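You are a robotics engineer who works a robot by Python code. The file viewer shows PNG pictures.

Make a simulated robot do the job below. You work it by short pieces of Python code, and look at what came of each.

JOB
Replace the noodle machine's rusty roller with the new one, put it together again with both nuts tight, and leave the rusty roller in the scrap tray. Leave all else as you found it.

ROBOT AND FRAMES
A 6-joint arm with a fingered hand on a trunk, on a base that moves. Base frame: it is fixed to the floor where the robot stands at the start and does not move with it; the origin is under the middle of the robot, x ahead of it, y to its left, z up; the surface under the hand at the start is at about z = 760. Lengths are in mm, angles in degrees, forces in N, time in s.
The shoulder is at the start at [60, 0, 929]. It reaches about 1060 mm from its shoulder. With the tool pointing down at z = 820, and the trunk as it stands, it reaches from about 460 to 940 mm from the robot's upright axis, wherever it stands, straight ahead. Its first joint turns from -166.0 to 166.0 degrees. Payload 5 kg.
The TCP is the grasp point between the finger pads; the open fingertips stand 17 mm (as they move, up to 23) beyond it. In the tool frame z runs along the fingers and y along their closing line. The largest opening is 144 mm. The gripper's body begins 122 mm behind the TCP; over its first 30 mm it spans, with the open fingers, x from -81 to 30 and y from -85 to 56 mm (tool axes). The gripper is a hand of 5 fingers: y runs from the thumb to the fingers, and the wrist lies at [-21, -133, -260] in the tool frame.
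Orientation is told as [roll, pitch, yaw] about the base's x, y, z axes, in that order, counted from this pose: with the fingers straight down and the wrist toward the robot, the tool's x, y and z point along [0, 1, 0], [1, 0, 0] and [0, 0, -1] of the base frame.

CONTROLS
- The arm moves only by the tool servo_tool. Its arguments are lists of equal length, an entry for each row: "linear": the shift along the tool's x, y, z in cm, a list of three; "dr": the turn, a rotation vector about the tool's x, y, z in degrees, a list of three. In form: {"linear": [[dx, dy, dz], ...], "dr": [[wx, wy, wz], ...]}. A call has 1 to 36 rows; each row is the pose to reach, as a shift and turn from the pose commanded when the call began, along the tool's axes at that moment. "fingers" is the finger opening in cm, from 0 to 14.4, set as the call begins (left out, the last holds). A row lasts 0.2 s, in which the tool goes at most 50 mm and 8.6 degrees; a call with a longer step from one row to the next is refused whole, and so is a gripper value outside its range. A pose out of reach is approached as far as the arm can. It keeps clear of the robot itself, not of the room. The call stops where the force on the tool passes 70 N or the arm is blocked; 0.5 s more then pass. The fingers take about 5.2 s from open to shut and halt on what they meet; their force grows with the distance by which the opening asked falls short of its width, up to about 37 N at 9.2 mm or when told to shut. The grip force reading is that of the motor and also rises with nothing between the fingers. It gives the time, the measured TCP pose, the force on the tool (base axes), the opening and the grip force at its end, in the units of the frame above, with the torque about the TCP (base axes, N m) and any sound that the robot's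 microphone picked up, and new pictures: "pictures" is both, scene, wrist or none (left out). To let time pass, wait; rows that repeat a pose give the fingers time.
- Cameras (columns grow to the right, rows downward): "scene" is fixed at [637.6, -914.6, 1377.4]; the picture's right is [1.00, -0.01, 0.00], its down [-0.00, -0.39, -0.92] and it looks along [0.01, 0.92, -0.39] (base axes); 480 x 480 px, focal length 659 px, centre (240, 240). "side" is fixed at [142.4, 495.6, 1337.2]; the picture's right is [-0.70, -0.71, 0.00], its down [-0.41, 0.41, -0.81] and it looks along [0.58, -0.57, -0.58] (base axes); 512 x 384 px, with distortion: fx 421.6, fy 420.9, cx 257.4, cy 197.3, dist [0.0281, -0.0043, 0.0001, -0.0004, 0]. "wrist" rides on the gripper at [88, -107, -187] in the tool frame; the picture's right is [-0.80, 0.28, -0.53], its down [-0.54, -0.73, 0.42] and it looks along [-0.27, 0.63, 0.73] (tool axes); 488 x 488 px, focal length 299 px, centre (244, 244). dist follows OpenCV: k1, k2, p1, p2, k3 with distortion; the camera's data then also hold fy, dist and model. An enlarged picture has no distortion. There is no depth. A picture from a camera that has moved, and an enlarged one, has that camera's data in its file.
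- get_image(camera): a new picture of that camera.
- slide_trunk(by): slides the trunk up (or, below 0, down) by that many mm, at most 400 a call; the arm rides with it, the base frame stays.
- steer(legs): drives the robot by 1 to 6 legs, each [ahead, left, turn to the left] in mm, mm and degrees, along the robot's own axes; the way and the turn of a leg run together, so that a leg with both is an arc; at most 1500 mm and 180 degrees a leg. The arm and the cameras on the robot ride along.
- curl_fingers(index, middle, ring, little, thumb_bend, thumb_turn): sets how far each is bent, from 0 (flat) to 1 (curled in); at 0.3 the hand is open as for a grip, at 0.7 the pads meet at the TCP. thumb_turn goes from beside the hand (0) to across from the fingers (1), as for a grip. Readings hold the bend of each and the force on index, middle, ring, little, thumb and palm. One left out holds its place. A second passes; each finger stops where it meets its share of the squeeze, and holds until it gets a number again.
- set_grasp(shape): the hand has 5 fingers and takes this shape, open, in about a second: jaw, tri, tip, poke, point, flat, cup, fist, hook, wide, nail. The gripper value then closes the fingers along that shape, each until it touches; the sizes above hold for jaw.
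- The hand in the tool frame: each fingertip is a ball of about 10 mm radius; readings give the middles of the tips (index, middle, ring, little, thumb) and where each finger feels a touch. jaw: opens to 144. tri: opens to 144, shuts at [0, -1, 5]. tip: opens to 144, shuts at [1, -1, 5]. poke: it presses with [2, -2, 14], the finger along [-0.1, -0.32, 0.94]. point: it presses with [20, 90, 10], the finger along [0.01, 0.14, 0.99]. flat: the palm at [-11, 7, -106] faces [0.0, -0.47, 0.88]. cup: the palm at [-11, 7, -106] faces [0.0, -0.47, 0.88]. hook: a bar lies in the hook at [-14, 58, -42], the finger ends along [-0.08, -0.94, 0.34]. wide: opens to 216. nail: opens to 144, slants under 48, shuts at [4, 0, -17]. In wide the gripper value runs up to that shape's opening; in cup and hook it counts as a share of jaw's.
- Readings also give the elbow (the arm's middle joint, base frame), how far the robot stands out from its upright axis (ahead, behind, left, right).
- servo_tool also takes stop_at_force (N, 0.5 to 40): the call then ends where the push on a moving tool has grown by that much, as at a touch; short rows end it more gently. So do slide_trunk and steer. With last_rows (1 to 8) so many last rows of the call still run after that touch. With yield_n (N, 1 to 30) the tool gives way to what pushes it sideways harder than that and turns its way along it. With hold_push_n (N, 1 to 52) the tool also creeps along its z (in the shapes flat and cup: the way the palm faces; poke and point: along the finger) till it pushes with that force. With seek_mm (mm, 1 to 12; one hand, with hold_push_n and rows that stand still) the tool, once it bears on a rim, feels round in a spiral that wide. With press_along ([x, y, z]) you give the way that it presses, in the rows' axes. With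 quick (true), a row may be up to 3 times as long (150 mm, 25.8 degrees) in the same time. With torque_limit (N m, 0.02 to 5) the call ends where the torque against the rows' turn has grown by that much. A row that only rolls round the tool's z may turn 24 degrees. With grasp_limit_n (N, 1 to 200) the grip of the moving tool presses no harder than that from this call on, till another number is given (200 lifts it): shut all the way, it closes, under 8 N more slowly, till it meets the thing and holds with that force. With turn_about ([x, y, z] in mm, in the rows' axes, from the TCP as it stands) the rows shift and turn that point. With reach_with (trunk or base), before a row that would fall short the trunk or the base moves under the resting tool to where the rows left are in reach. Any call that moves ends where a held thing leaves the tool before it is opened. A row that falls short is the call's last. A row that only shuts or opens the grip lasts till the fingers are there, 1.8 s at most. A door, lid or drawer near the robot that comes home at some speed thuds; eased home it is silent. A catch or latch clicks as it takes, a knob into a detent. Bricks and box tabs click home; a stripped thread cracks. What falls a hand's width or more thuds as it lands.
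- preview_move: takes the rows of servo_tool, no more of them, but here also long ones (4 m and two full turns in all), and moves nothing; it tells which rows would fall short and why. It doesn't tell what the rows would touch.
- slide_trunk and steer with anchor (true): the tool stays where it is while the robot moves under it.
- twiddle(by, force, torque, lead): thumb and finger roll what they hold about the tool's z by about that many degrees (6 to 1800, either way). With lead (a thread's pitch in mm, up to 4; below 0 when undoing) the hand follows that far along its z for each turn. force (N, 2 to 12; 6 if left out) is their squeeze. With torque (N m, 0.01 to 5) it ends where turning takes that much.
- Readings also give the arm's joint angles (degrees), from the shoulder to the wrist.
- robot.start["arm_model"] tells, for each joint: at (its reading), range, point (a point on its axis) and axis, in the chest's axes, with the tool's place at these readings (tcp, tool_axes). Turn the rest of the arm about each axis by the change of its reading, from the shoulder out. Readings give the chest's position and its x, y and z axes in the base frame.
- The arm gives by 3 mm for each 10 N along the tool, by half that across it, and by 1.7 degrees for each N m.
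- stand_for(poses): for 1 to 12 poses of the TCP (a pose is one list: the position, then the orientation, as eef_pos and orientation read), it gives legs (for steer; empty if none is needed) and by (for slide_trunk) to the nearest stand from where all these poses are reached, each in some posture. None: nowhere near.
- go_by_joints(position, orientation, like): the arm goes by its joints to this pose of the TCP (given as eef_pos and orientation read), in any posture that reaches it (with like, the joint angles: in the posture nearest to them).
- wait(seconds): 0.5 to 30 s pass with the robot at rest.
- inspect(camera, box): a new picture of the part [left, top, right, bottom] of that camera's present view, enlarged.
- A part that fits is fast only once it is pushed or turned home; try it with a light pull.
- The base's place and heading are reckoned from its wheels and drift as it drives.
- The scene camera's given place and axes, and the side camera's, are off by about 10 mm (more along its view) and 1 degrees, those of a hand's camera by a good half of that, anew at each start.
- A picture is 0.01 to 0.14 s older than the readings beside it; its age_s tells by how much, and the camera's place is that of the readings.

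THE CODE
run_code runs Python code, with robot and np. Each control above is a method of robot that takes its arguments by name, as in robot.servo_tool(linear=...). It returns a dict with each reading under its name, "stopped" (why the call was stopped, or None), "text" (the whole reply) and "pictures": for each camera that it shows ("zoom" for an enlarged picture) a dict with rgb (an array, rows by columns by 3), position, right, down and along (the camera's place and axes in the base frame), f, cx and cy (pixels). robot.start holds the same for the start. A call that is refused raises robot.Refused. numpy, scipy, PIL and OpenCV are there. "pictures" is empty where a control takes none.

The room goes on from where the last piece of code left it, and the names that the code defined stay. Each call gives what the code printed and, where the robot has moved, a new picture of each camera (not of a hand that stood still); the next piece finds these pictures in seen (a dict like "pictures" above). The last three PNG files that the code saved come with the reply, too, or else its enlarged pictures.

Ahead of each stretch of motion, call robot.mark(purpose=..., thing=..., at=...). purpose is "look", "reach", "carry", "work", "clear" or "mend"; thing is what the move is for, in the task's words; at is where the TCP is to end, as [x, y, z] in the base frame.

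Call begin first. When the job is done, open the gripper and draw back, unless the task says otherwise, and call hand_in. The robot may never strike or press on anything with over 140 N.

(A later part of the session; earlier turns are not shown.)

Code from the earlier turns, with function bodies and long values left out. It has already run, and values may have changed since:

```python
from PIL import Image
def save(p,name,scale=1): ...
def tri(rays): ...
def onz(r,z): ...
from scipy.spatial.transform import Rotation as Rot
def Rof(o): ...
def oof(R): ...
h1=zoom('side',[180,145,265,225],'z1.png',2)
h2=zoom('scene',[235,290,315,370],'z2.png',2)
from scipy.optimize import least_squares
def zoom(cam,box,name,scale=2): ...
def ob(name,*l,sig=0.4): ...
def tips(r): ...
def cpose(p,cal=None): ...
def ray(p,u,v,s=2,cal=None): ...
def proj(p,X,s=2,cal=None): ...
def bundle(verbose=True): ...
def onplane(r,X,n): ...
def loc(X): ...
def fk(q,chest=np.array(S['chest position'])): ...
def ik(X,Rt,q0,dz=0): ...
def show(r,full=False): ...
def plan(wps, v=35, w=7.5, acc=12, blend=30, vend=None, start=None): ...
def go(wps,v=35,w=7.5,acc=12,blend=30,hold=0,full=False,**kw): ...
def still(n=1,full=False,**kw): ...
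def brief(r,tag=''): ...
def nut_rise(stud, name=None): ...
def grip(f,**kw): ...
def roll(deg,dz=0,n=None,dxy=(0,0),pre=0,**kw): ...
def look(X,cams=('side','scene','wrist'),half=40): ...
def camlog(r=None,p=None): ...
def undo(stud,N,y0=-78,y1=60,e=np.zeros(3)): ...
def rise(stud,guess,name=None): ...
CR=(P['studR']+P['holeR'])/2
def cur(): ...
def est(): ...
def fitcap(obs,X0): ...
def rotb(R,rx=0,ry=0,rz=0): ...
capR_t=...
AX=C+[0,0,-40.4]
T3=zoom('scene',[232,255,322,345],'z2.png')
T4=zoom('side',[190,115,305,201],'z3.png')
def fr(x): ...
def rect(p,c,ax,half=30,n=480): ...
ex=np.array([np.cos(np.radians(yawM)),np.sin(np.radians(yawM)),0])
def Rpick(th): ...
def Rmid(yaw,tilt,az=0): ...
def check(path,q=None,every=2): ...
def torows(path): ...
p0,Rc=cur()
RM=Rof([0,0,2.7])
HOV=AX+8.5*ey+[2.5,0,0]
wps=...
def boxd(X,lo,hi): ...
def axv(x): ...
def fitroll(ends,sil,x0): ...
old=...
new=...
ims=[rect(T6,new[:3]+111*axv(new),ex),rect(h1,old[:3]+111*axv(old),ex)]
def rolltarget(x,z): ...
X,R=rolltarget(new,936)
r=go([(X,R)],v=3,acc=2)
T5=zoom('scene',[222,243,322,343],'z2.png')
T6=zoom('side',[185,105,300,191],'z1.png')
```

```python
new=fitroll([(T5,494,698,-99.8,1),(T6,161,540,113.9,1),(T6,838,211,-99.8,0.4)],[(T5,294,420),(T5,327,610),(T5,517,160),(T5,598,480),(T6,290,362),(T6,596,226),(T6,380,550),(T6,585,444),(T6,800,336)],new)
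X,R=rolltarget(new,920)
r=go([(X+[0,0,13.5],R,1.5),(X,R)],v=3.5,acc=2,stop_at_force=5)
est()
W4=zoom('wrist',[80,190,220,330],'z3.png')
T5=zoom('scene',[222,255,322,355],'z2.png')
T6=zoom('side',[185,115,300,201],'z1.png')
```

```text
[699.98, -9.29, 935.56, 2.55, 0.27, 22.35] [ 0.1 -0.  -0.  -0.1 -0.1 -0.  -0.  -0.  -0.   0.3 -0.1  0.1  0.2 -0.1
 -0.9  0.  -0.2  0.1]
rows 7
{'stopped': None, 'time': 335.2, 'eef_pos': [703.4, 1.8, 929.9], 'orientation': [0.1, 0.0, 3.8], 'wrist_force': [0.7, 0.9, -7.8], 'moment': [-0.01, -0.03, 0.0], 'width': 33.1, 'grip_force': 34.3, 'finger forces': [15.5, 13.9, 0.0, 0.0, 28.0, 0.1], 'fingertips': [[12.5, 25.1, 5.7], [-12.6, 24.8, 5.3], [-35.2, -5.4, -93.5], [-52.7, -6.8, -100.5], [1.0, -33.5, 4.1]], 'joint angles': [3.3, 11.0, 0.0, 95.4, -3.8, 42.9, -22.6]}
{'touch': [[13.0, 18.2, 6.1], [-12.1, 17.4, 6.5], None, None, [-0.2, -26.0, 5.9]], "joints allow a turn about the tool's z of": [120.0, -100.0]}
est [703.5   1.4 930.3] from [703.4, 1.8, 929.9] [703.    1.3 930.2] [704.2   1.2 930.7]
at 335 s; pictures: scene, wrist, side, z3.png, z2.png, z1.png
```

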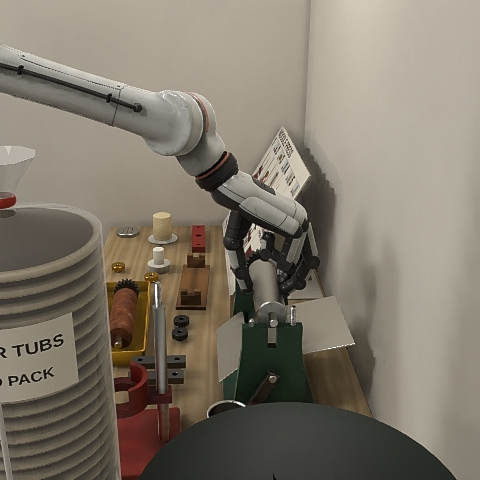

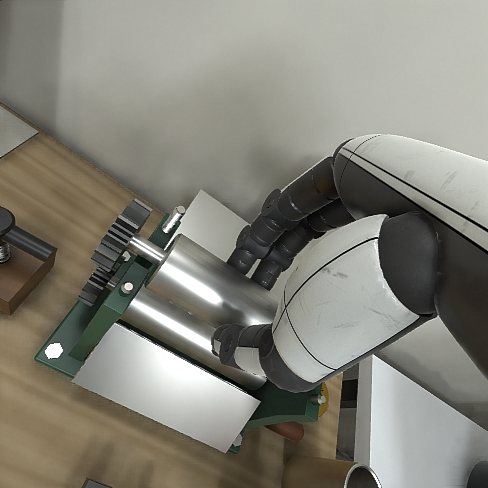

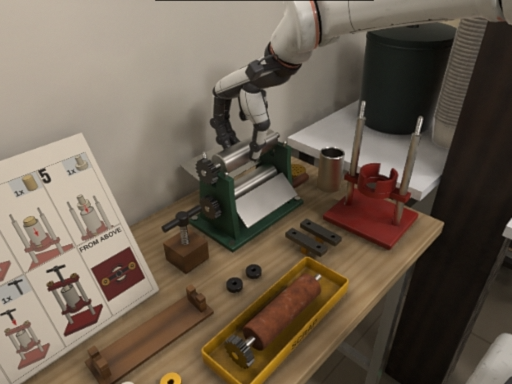

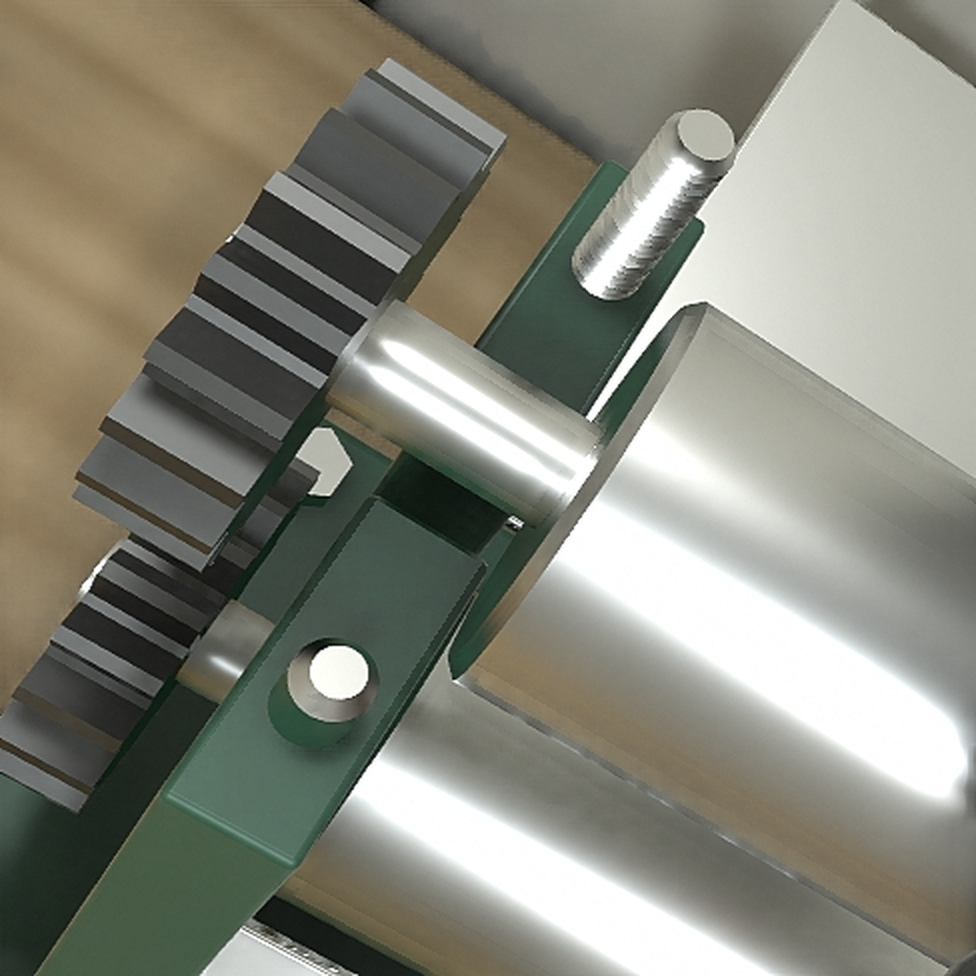

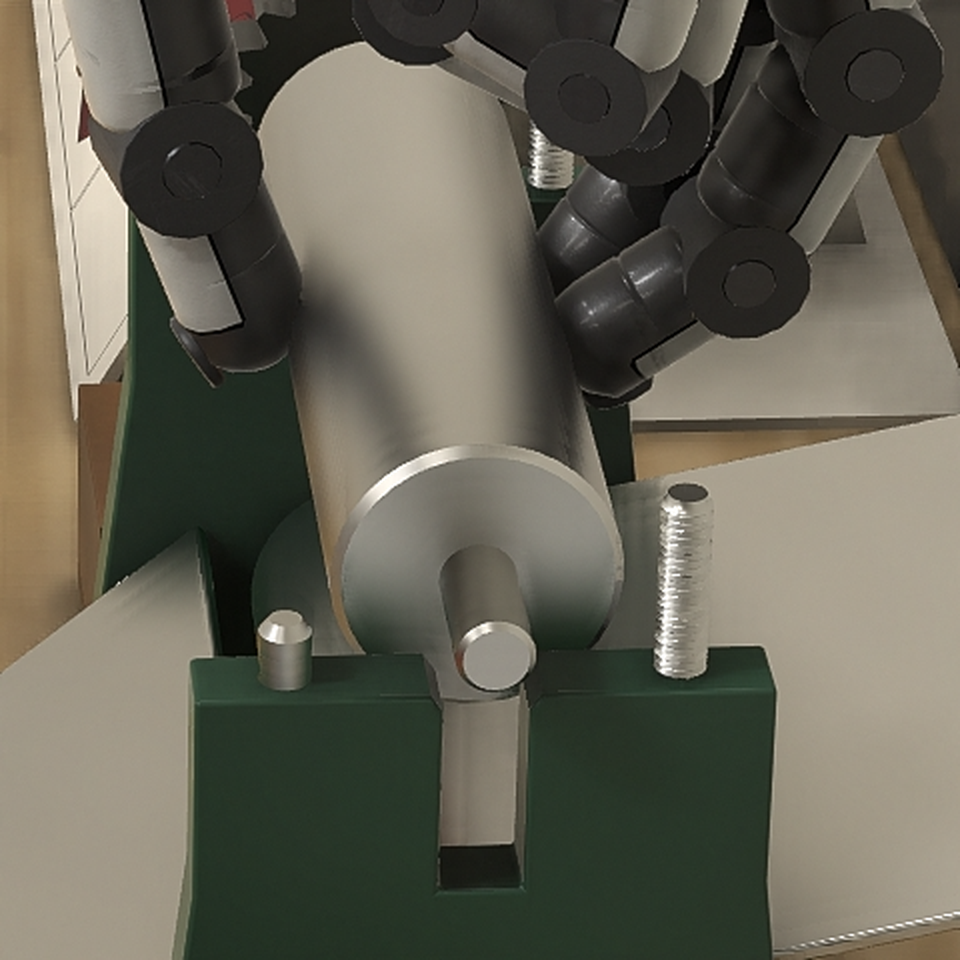

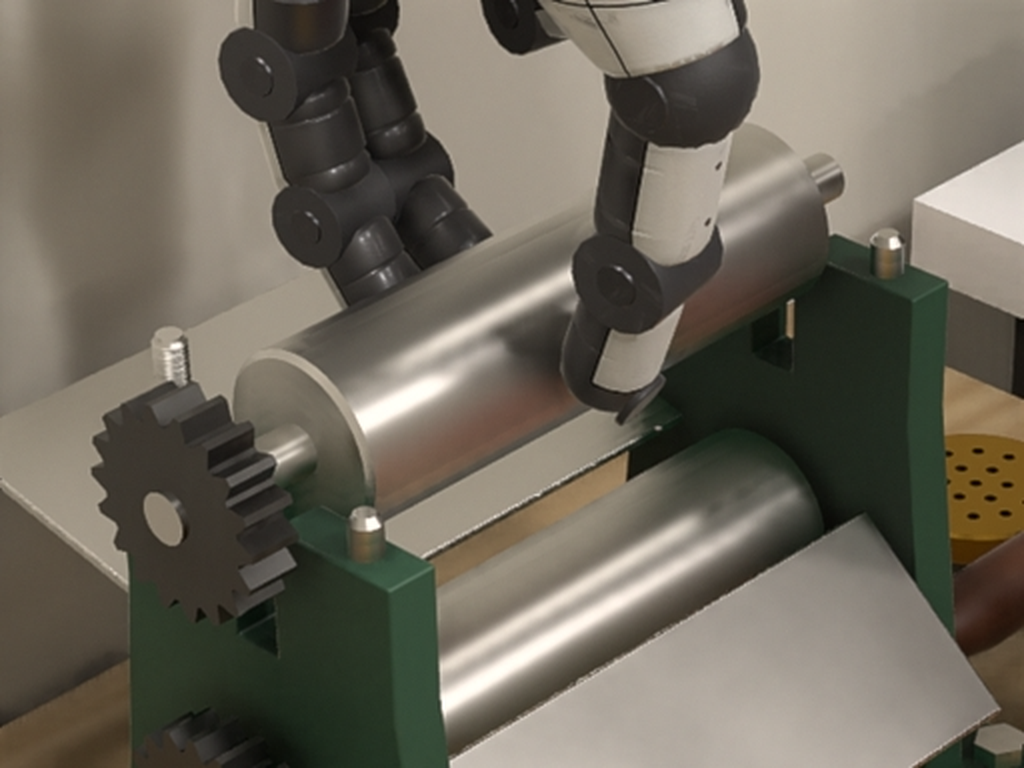

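```python
new=fitroll([(T5,496,659,-99.8,1),(T6,163,519,113.9,1),(T6,830,175,-99.8,0.4)],[(T5,293,380),(T5,329,580),(T5,508,110),(T5,599,450),(T6,290,324),(T6,590,203),(T6,390,514),(T6,582,414),(T6,790,296)],new)
X,R=rolltarget(new,883)
r=go([(X+[0,0,33],R,2),(X+[0,0,7],R,4.5),(X+[0,0,-4],R,1.8)],v=4,acc=2,stop_at_force=7)
est()
W4=zoom('wrist',[80,170,220,310],'z3.png')
T5=zoom('scene',[235,290,315,370],'z2.png')
T6=zoom('side',[180,145,265,225],'z1.png')
```

```text
[699.99, -7.6, 921.12, 2.98, -0.18, 22.4] [-0.   0.   0.   0.1  0.2 -0.   0.   0.1 -0.1  0.2  0.   0.   0.2  1.6
 -2.1 -0.4  0.1 -0.7]
rows 16
{'stopped': "stopped in row 16: the force on the tool changed by as much as was asked; the commanded pose now lies on the row's line, as far along as the tool got", 'time': 339.0, 'eef_pos': [701.9, -0.1, 890.6], 'orientation': [0.3, -0.1, 3.7], 'wrist_force': [1.5, -0.7, -5.6], 'moment': [0.03, -0.02, -0.1], 'width': 33.1, 'grip_force': 33.6, 'finger forces': [16.5, 14.6, 0.0, 0.0, 29.1, 0.1], 'fingertips': [[12.5, 25.1, 5.7], [-12.6, 24.8, 5.3], [-35.2, -5.4, -93.5], [-52.7, -6.8, -100.5], [-0.1, -33.0, 3.1]], 'joint angles': [3.4, 12.4, 0.0, 99.0, -1.2, 37.1, -22.1]}
{'touch': [[13.4, 19.0, 6.0], [-11.4, 17.9, 5.7], None, None, [0.7, -26.0, 6.4]], "joints allow a turn about the tool's z of": [130.0, -110.0], 'stopped in row 16': "the force on the tool changed by as much as was asked; the commanded pose now lies on the row's line, as far along as the tool got"}
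est [702.5  -0.2 891.2] from [701.9, -0.1, 890.6] [702.8   0.2 892.5] [702.7  -0.7 890.6]
at 339 s; pictures: scene, wrist, side, z3.png, z2.png, z1.png
```

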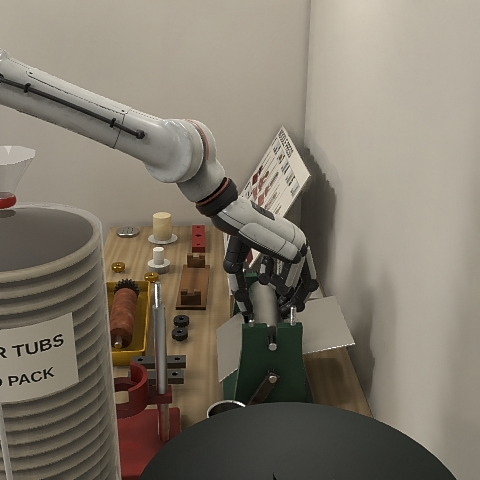

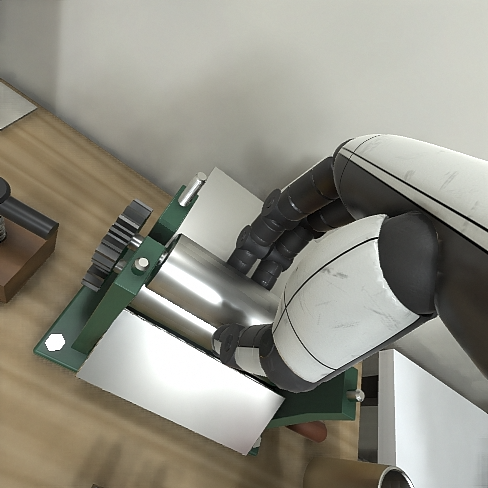

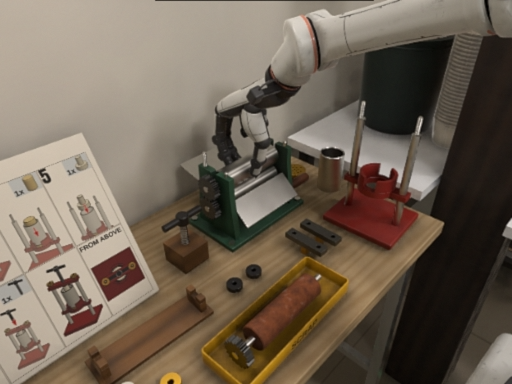

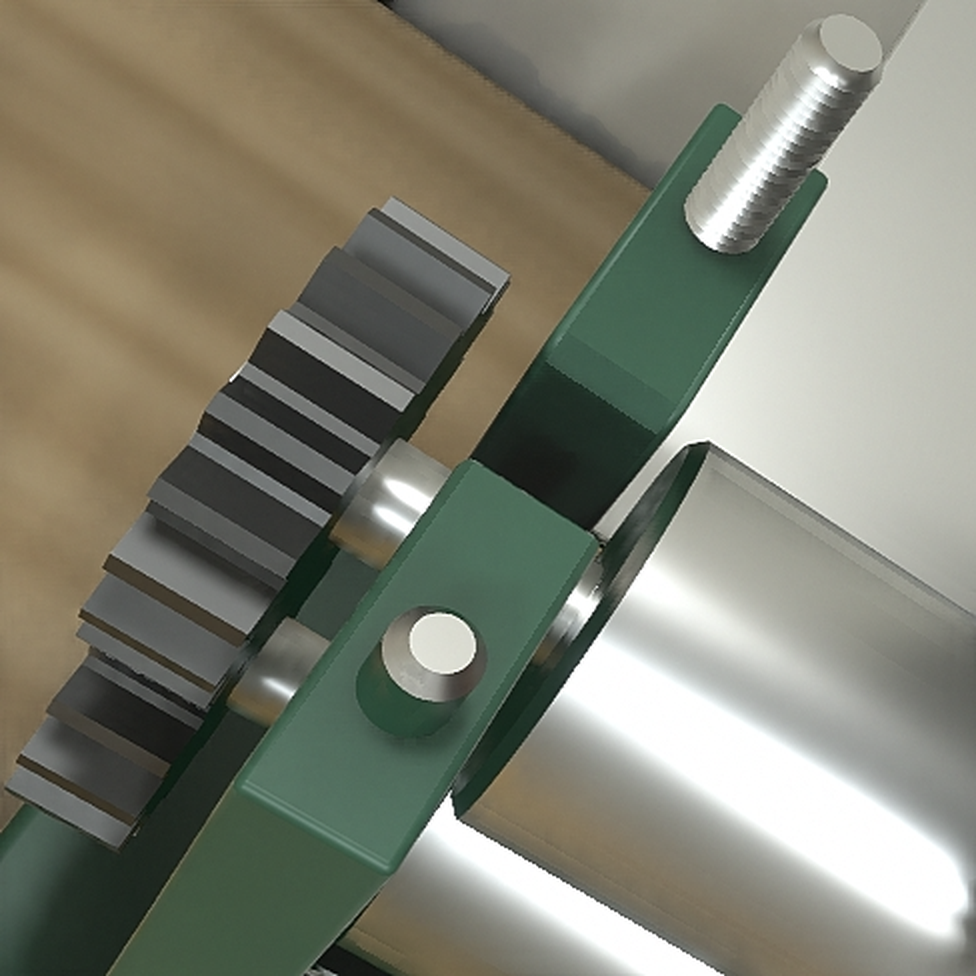

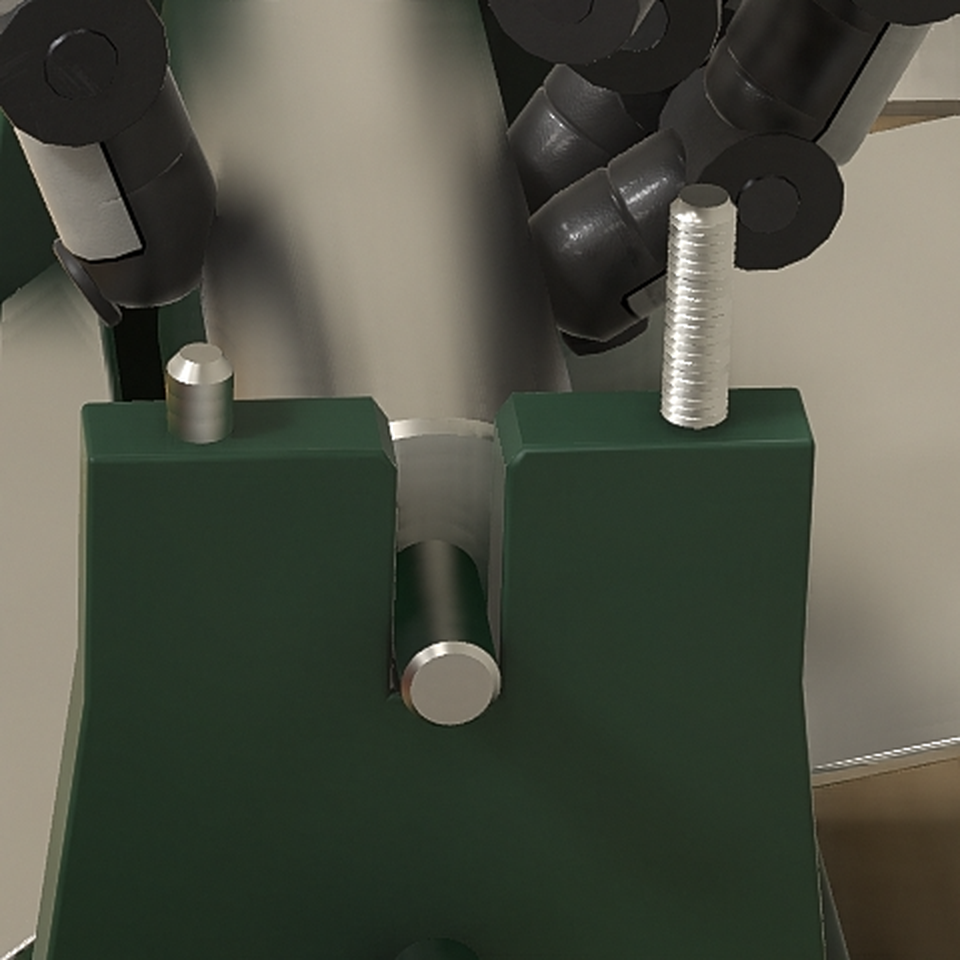

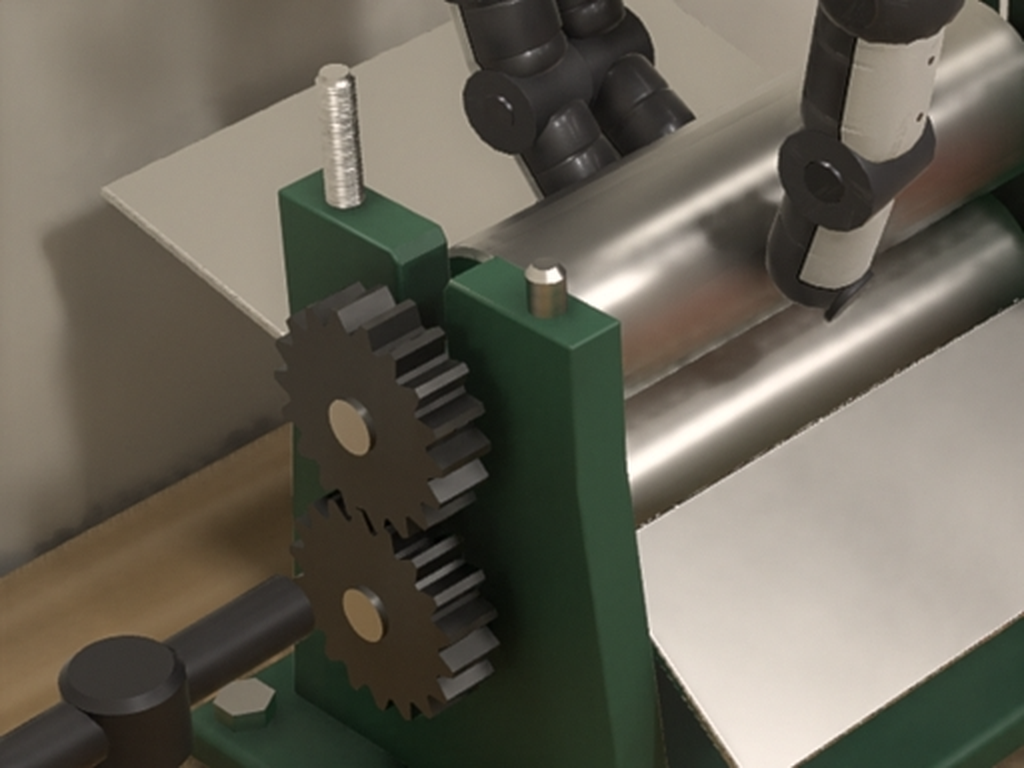

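```python
p0,Rc=cur()
robot.mark(purpose='clear',thing='new roller in the machine',at=(p0+[0,0,60]).tolist())
brief(grip(6.4),'open')
def captcp(x): 
    R=Rof([0,0,x[5]]); return x[:3]+R@np.array([0,0.5,0])+[0,0,0.2],R
XR,RR=captcp(capR_t)
robot.mark(purpose='reach',thing='right bearing cap',at=XR.tolist())
p0,Rc=cur()
r=go([(p0+[0,0,28],Rc,12),(p0+[0,0,68],Rc),([560,-40,940],RR),(XR+[0,0,62],RR)],v=32,acc=7,blend=45)
show(robot.set_grasp(shape='tip'))
est()
r=go([(XR+[0,0,12],RR)],v=8,acc=4,fingers=10.2)
est()
L3=look(XR+[0,0,5],half=55)
```

```text
open None t 340.7 [703.1, 0.7, 891.2] [0.2, 0.0, 3.7] F [0.2, 0.6, -0.2] M [0.01, 0.0, 0.0] w 62.2 ff 0.0 0.0 {}
rows 16
{'stopped': None, 'time': 345.0, 'eef_pos': [525.3, -47.5, 857.1], 'orientation': [0.2, 0.1, 3.2], 'wrist_force': [-0.1, -0.1, -0.3], 'moment': [0.0, 0.0, -0.01], 'width': 62.3, 'grip_force': 0.0, 'finger forces': [0.0, 0.1, 0.0, 0.0, 0.1, 0.0], 'fingertips': [[13.0, 42.3, 5.5], [-11.9, 41.8, 5.7], [-34.4, -9.9, -79.3], [-50.5, -11.9, -87.7], [0.0, -43.6, 5.5]], 'joint angles': [13.1, -12.0, 0.0, 131.1, 14.7, 31.0, -41.3]}
{"joints allow a turn about the tool's z of": [0.0, -110.0]}
{'stopped': None, 'time': 345.9, 'eef_pos': [525.3, -47.4, 857.0], 'orientation': [0.2, 0.1, 3.2], 'wrist_force': [0.3, -0.3, 0.2], 'moment': [-0.01, -0.01, 0.02], 'width': 131.9, 'grip_force': 0.2, 'finger forces': [0.0, 0.1, 0.0, 0.0, 0.0, 0.0], 'fingertips': [[-0.5, 80.8, 4.3], [-13.1, -5.1, -62.6], [-34.4, -9.9, -79.3], [-50.5, -11.9, -87.7], [-0.9, -81.8, 3.2]], 'joint angles': [13.1, -12.0, 0.0, 131.2, 14.7, 31.0, -41.3]}
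est [525.5 -47.5 856.9] from [525.3, -47.4, 857.0] [525.  -47.  856.5] [526.1 -48.  857.2]
rows 9
{'stopped': None, 'time': 348.4, 'eef_pos': [527.7, -46.6, 807.3], 'orientation': [0.2, 0.1, 3.2], 'wrist_force': [-0.5, 0.8, 0.3], 'moment': [0.02, -0.03, -0.01], 'width': 100.8, 'grip_force': 0.1, 'finger forces': [0.0, 0.0, 0.0, 0.1, 0.0, 0.0], 'fingertips': [[-0.1, 59.9, 6.7], [-12.0, -4.5, -66.6], [-34.7, -10.4, -77.3], [-52.2, -11.7, -86.6], [-0.2, -61.8, 4.2]], 'joint angles': [13.1, -7.3, 0.0, 134.5, 25.3, 22.7, -48.4]}
{"joints allow a turn about the tool's z of": [0.0, 0.0]}
est [527.9 -48.  807.4] from [527.7, -46.6, 807.3] [527.2 -47.7 807.3] [528.7 -49.6 807.7]
at 348 s; pictures: scene, wrist, side, z1.png, z2.png, z3.png
```

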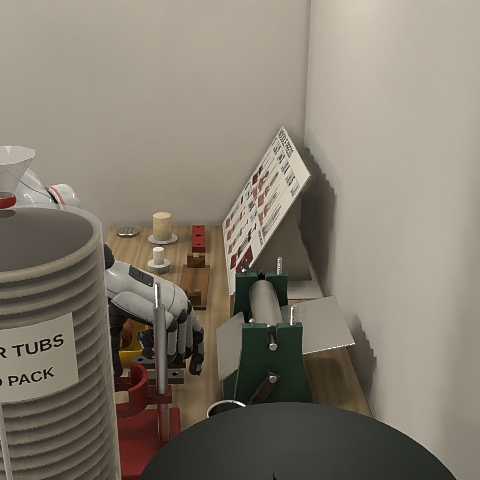

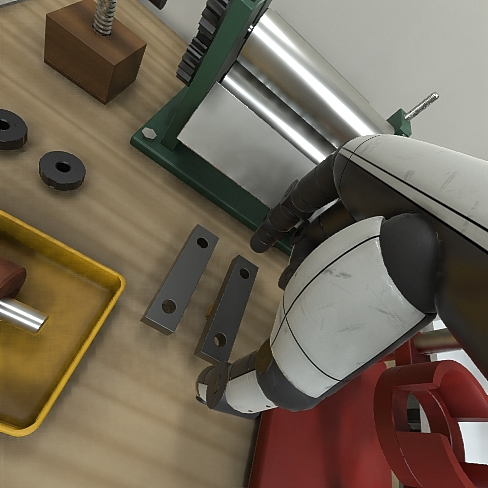

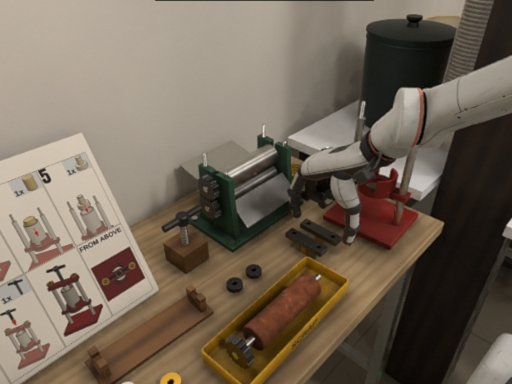

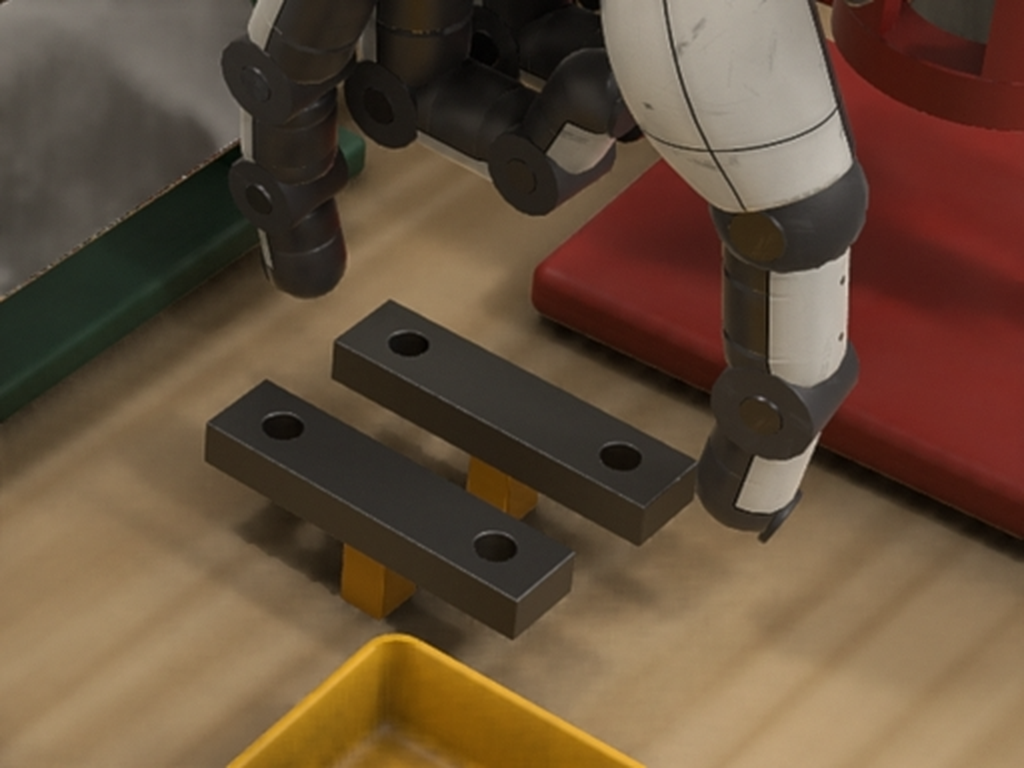

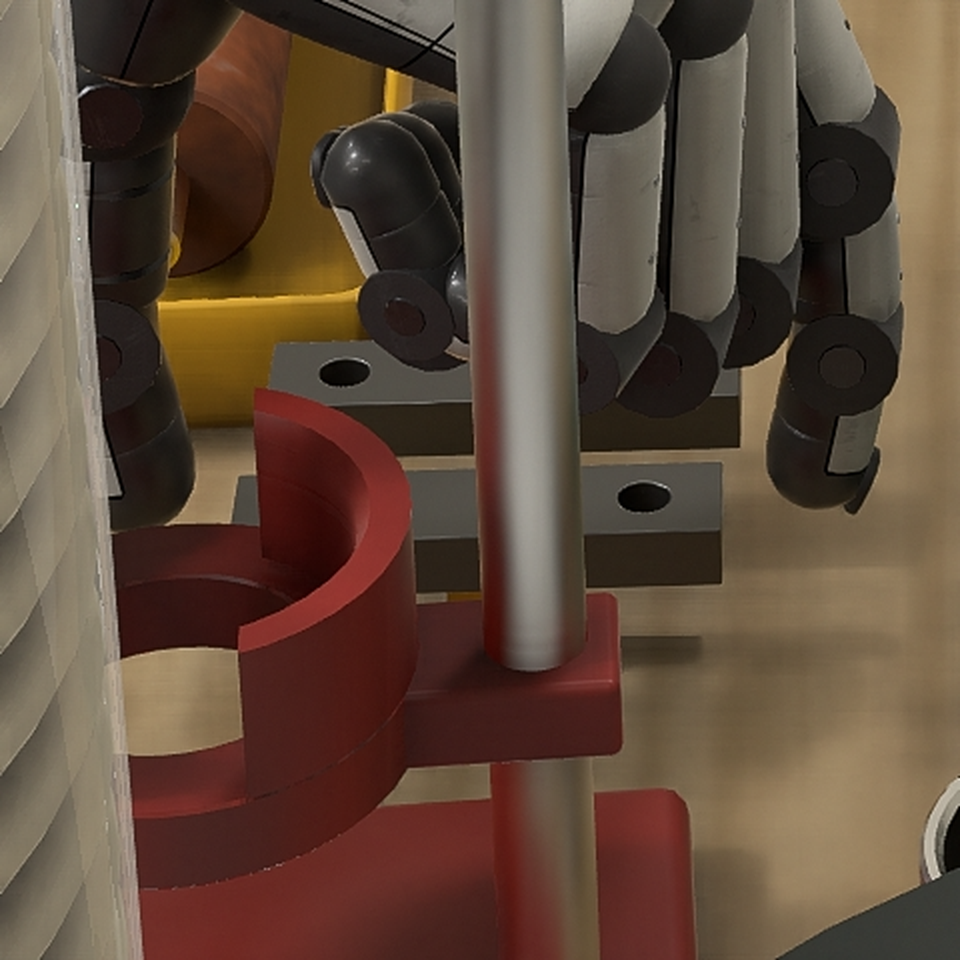

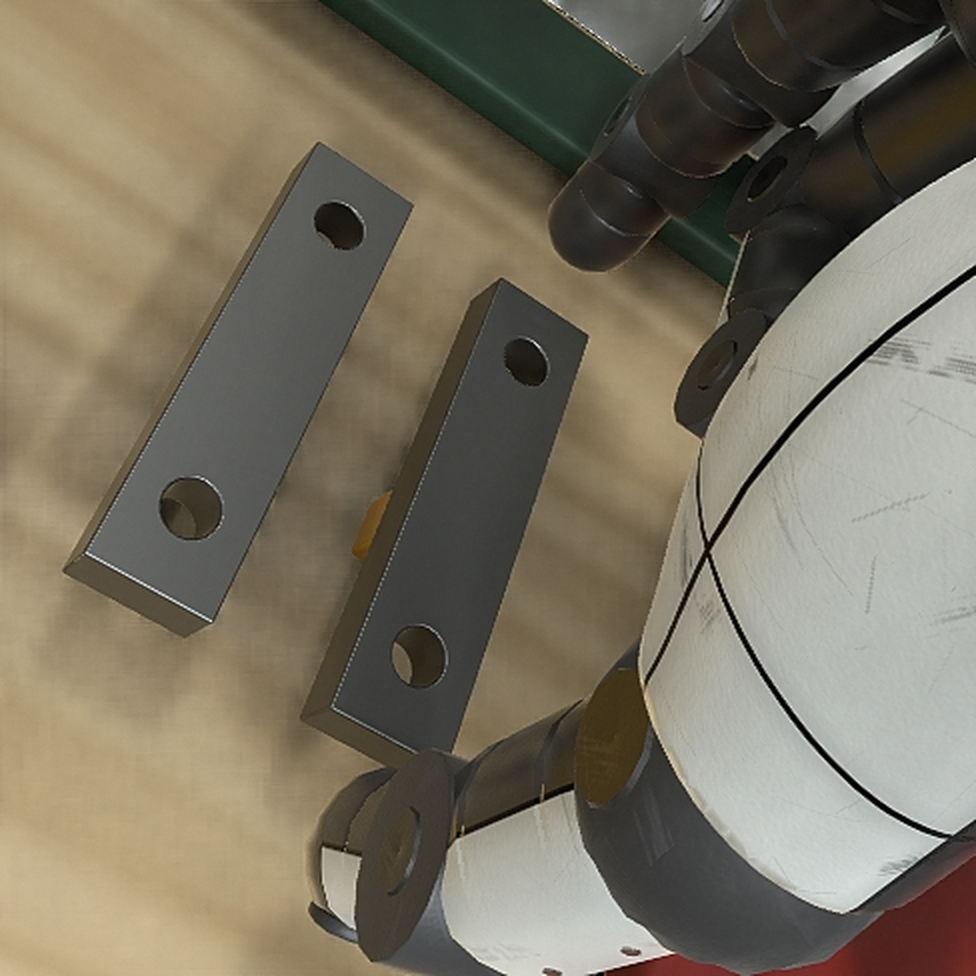

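```python
a=tri([ray(L3['side'],307,260),ray(L3['scene'],819,457)]); b=tri([ray(L3['side'],745,483),ray(L3['scene'],135,468)])
print(a,b); mid=(a[0]+b[0])/2; print(mid)
p0,Rc=cur()
r=go([(p0+(capR_t[:3]+[-0.6,0,-5]-mid),RR)],v=5,acc=3,fingers=9.6)
r=show(grip(7.5,grasp_limit_n=16))
est()
L3=look(XR+[0,0,0],half=55)
```

```text
(array([587. , -44.9, 803.1]), [0.0, 0.0]) (array([464.5, -51.7, 805.4]), [0.1, 0.1])
[525.8 -48.3 804.3]
rows 5
{'stopped': None, 'time': 349.8, 'eef_pos': [526.9, -46.8, 792.4], 'orientation': [-0.3, -0.2, 3.3], 'wrist_force': [-0.8, -0.1, -0.2], 'moment': [0.01, 0.01, 0.0], 'width': 95.8, 'grip_force': 0.0, 'finger forces': [0.0, 0.1, 0.0, 0.0, 0.0, 0.1], 'fingertips': [[-0.1, 58.1, 6.5], [-12.0, -4.5, -66.6], [-34.7, -10.4, -77.3], [-51.8, -13.0, -88.1], [-0.2, -59.8, 4.6]], 'joint angles': [12.6, -6.1, 0.0, 136.0, 29.8, 19.2, -51.3]}
{"joints allow a turn about the tool's z of": [0.0, 0.0]}
{'stopped': None, 'time': 351.1, 'eef_pos': [527.1, -46.7, 792.5], 'orientation': [-0.3, -0.4, 3.4], 'wrist_force': [-1.0, 0.0, 0.6], 'moment': [-0.01, 0.0, -0.03], 'width': 80.8, 'grip_force': 16.2, 'finger forces': [15.4, 0.1, 0.1, 0.0, 15.5, 0.1], 'fingertips': [[0.4, 49.8, 5.7], [-12.3, -6.4, -76.1], [-34.5, -10.5, -86.1], [-51.2, -9.7, -95.2], [0.1, -53.3, 3.9]], 'joint angles': [12.6, -6.1, 0.0, 135.9, 29.8, 19.2, -51.3]}
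{'mean force': [0.07, -0.23, -0.1], 'touch': [[0.3, 43.5, 5.9], None, None, None, [0.3, -45.0, 4.8]], "joints allow a turn about the tool's z of": [0.0, 0.0]}
est [527.7 -47.1 792.2] from [527.1, -46.7, 792.5] [527.4 -46.5 792.5] [528.4 -48.  791.6]
at 351 s; pictures: scene, wrist, side, z1.png, z2.png, z3.png
```

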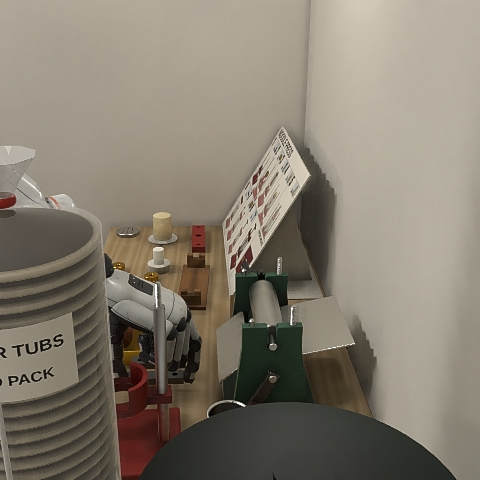

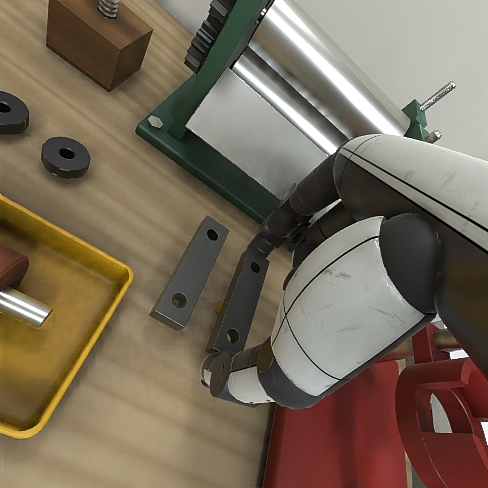

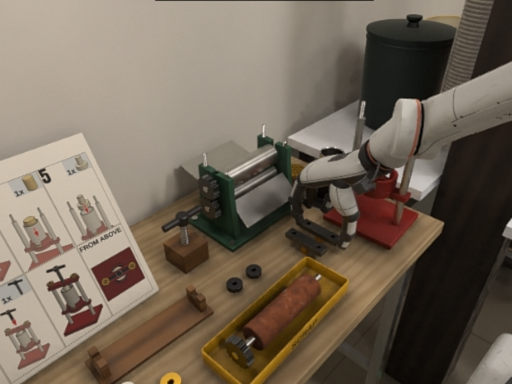

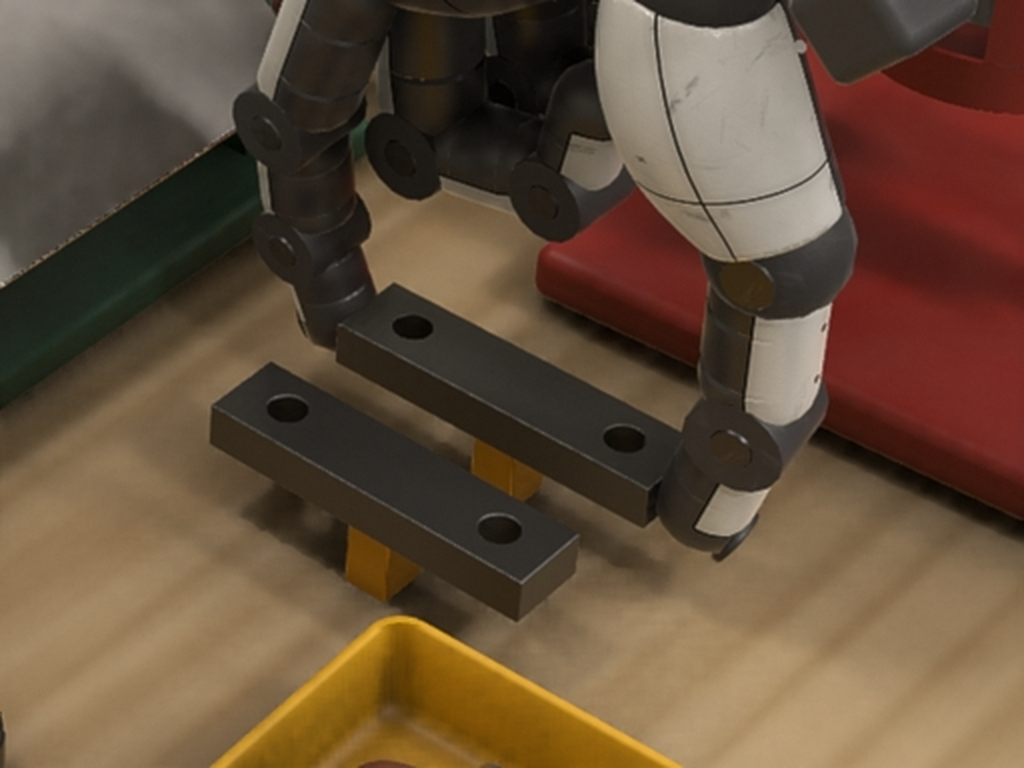

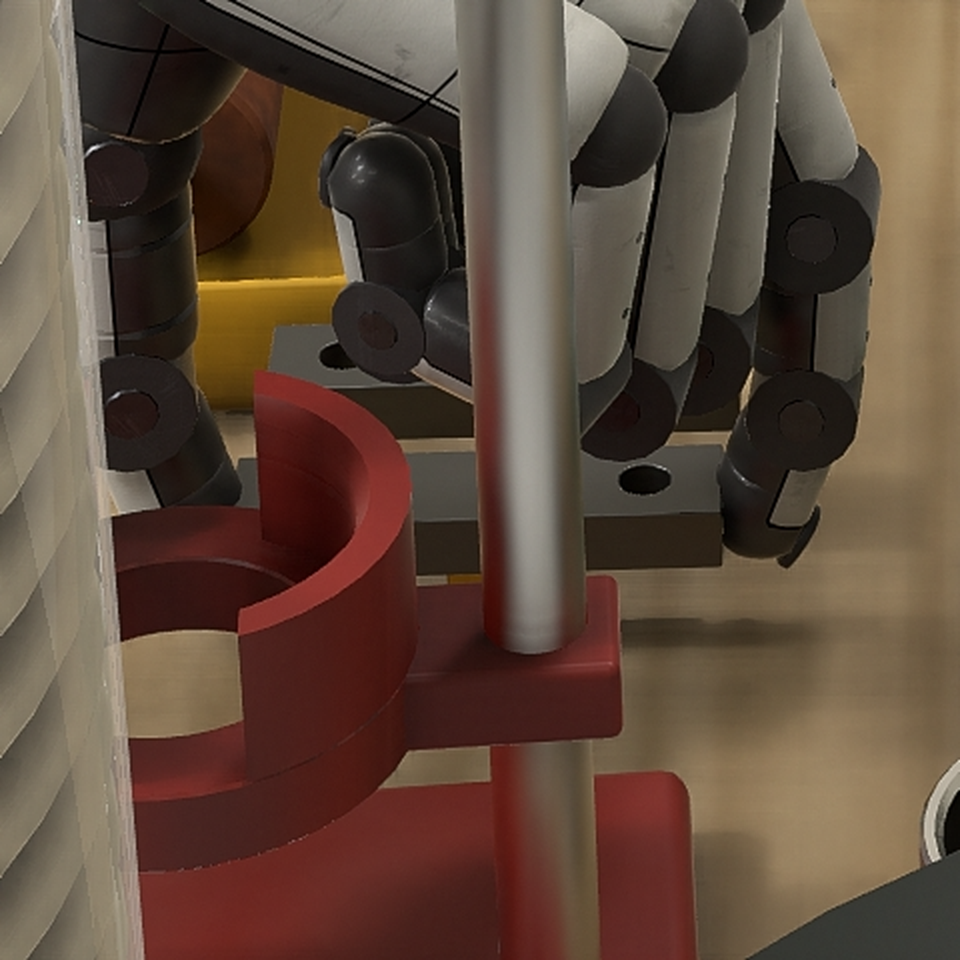

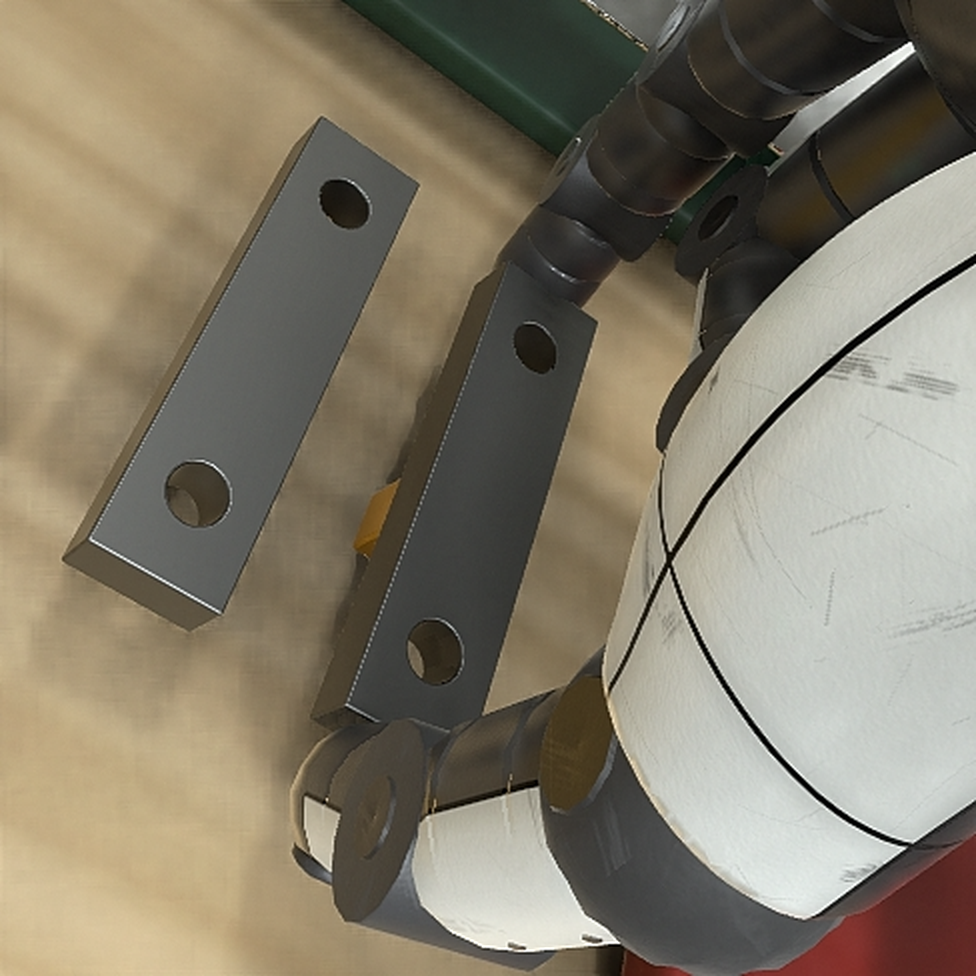

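```python
p0,Rc=cur()
RM=Rof([0,0,3.0])
robot.mark(purpose='carry',thing='right bearing cap onto its stud and pin',at=CR.tolist())
hv=CR+[1.2,0,33]
r=go([(p0+[0,0,22],Rc,10),(p0+[0,0,110],RM),([590,-48,985],RM),(hv+[0,0,36],RM),(hv,RM,8)],v=32,acc=6,blend=45)
est()
L3=look(CR+[0,0,22],half=46)
```

```text
rows 21
{'stopped': None, 'time': 356.3, 'eef_pos': [703.7, -92.8, 957.0], 'orientation': [0.1, 0.3, 2.8], 'wrist_force': [0.0, -0.6, -2.1], 'moment': [-0.01, -0.06, 0.01], 'width': 80.6, 'grip_force': 16.4, 'finger forces': [15.9, 0.0, 0.0, 0.0, 15.9, 0.0], 'fingertips': [[0.4, 49.8, 5.7], [-11.5, -3.2, -84.1], [-36.1, -6.4, -93.6], [-53.1, -6.9, -100.0], [0.1, -53.3, 3.9]], 'joint angles': [13.4, 12.7, 0.0, 89.2, 0.9, 50.4, -36.7]}
{'touch': [[-0.8, 42.7, 5.8], None, None, None, [0.0, -44.8, 4.5]], "joints allow a turn about the tool's z of": [120.0, -90.0]}
est [703.4 -93.4 957.7] from [703.7, -92.8, 957.0] [703.5 -93.8 958.8] [702.9 -93.6 957.3]
at 356 s; pictures: scene, wrist, side, z1.png, z2.png, z3.png
```

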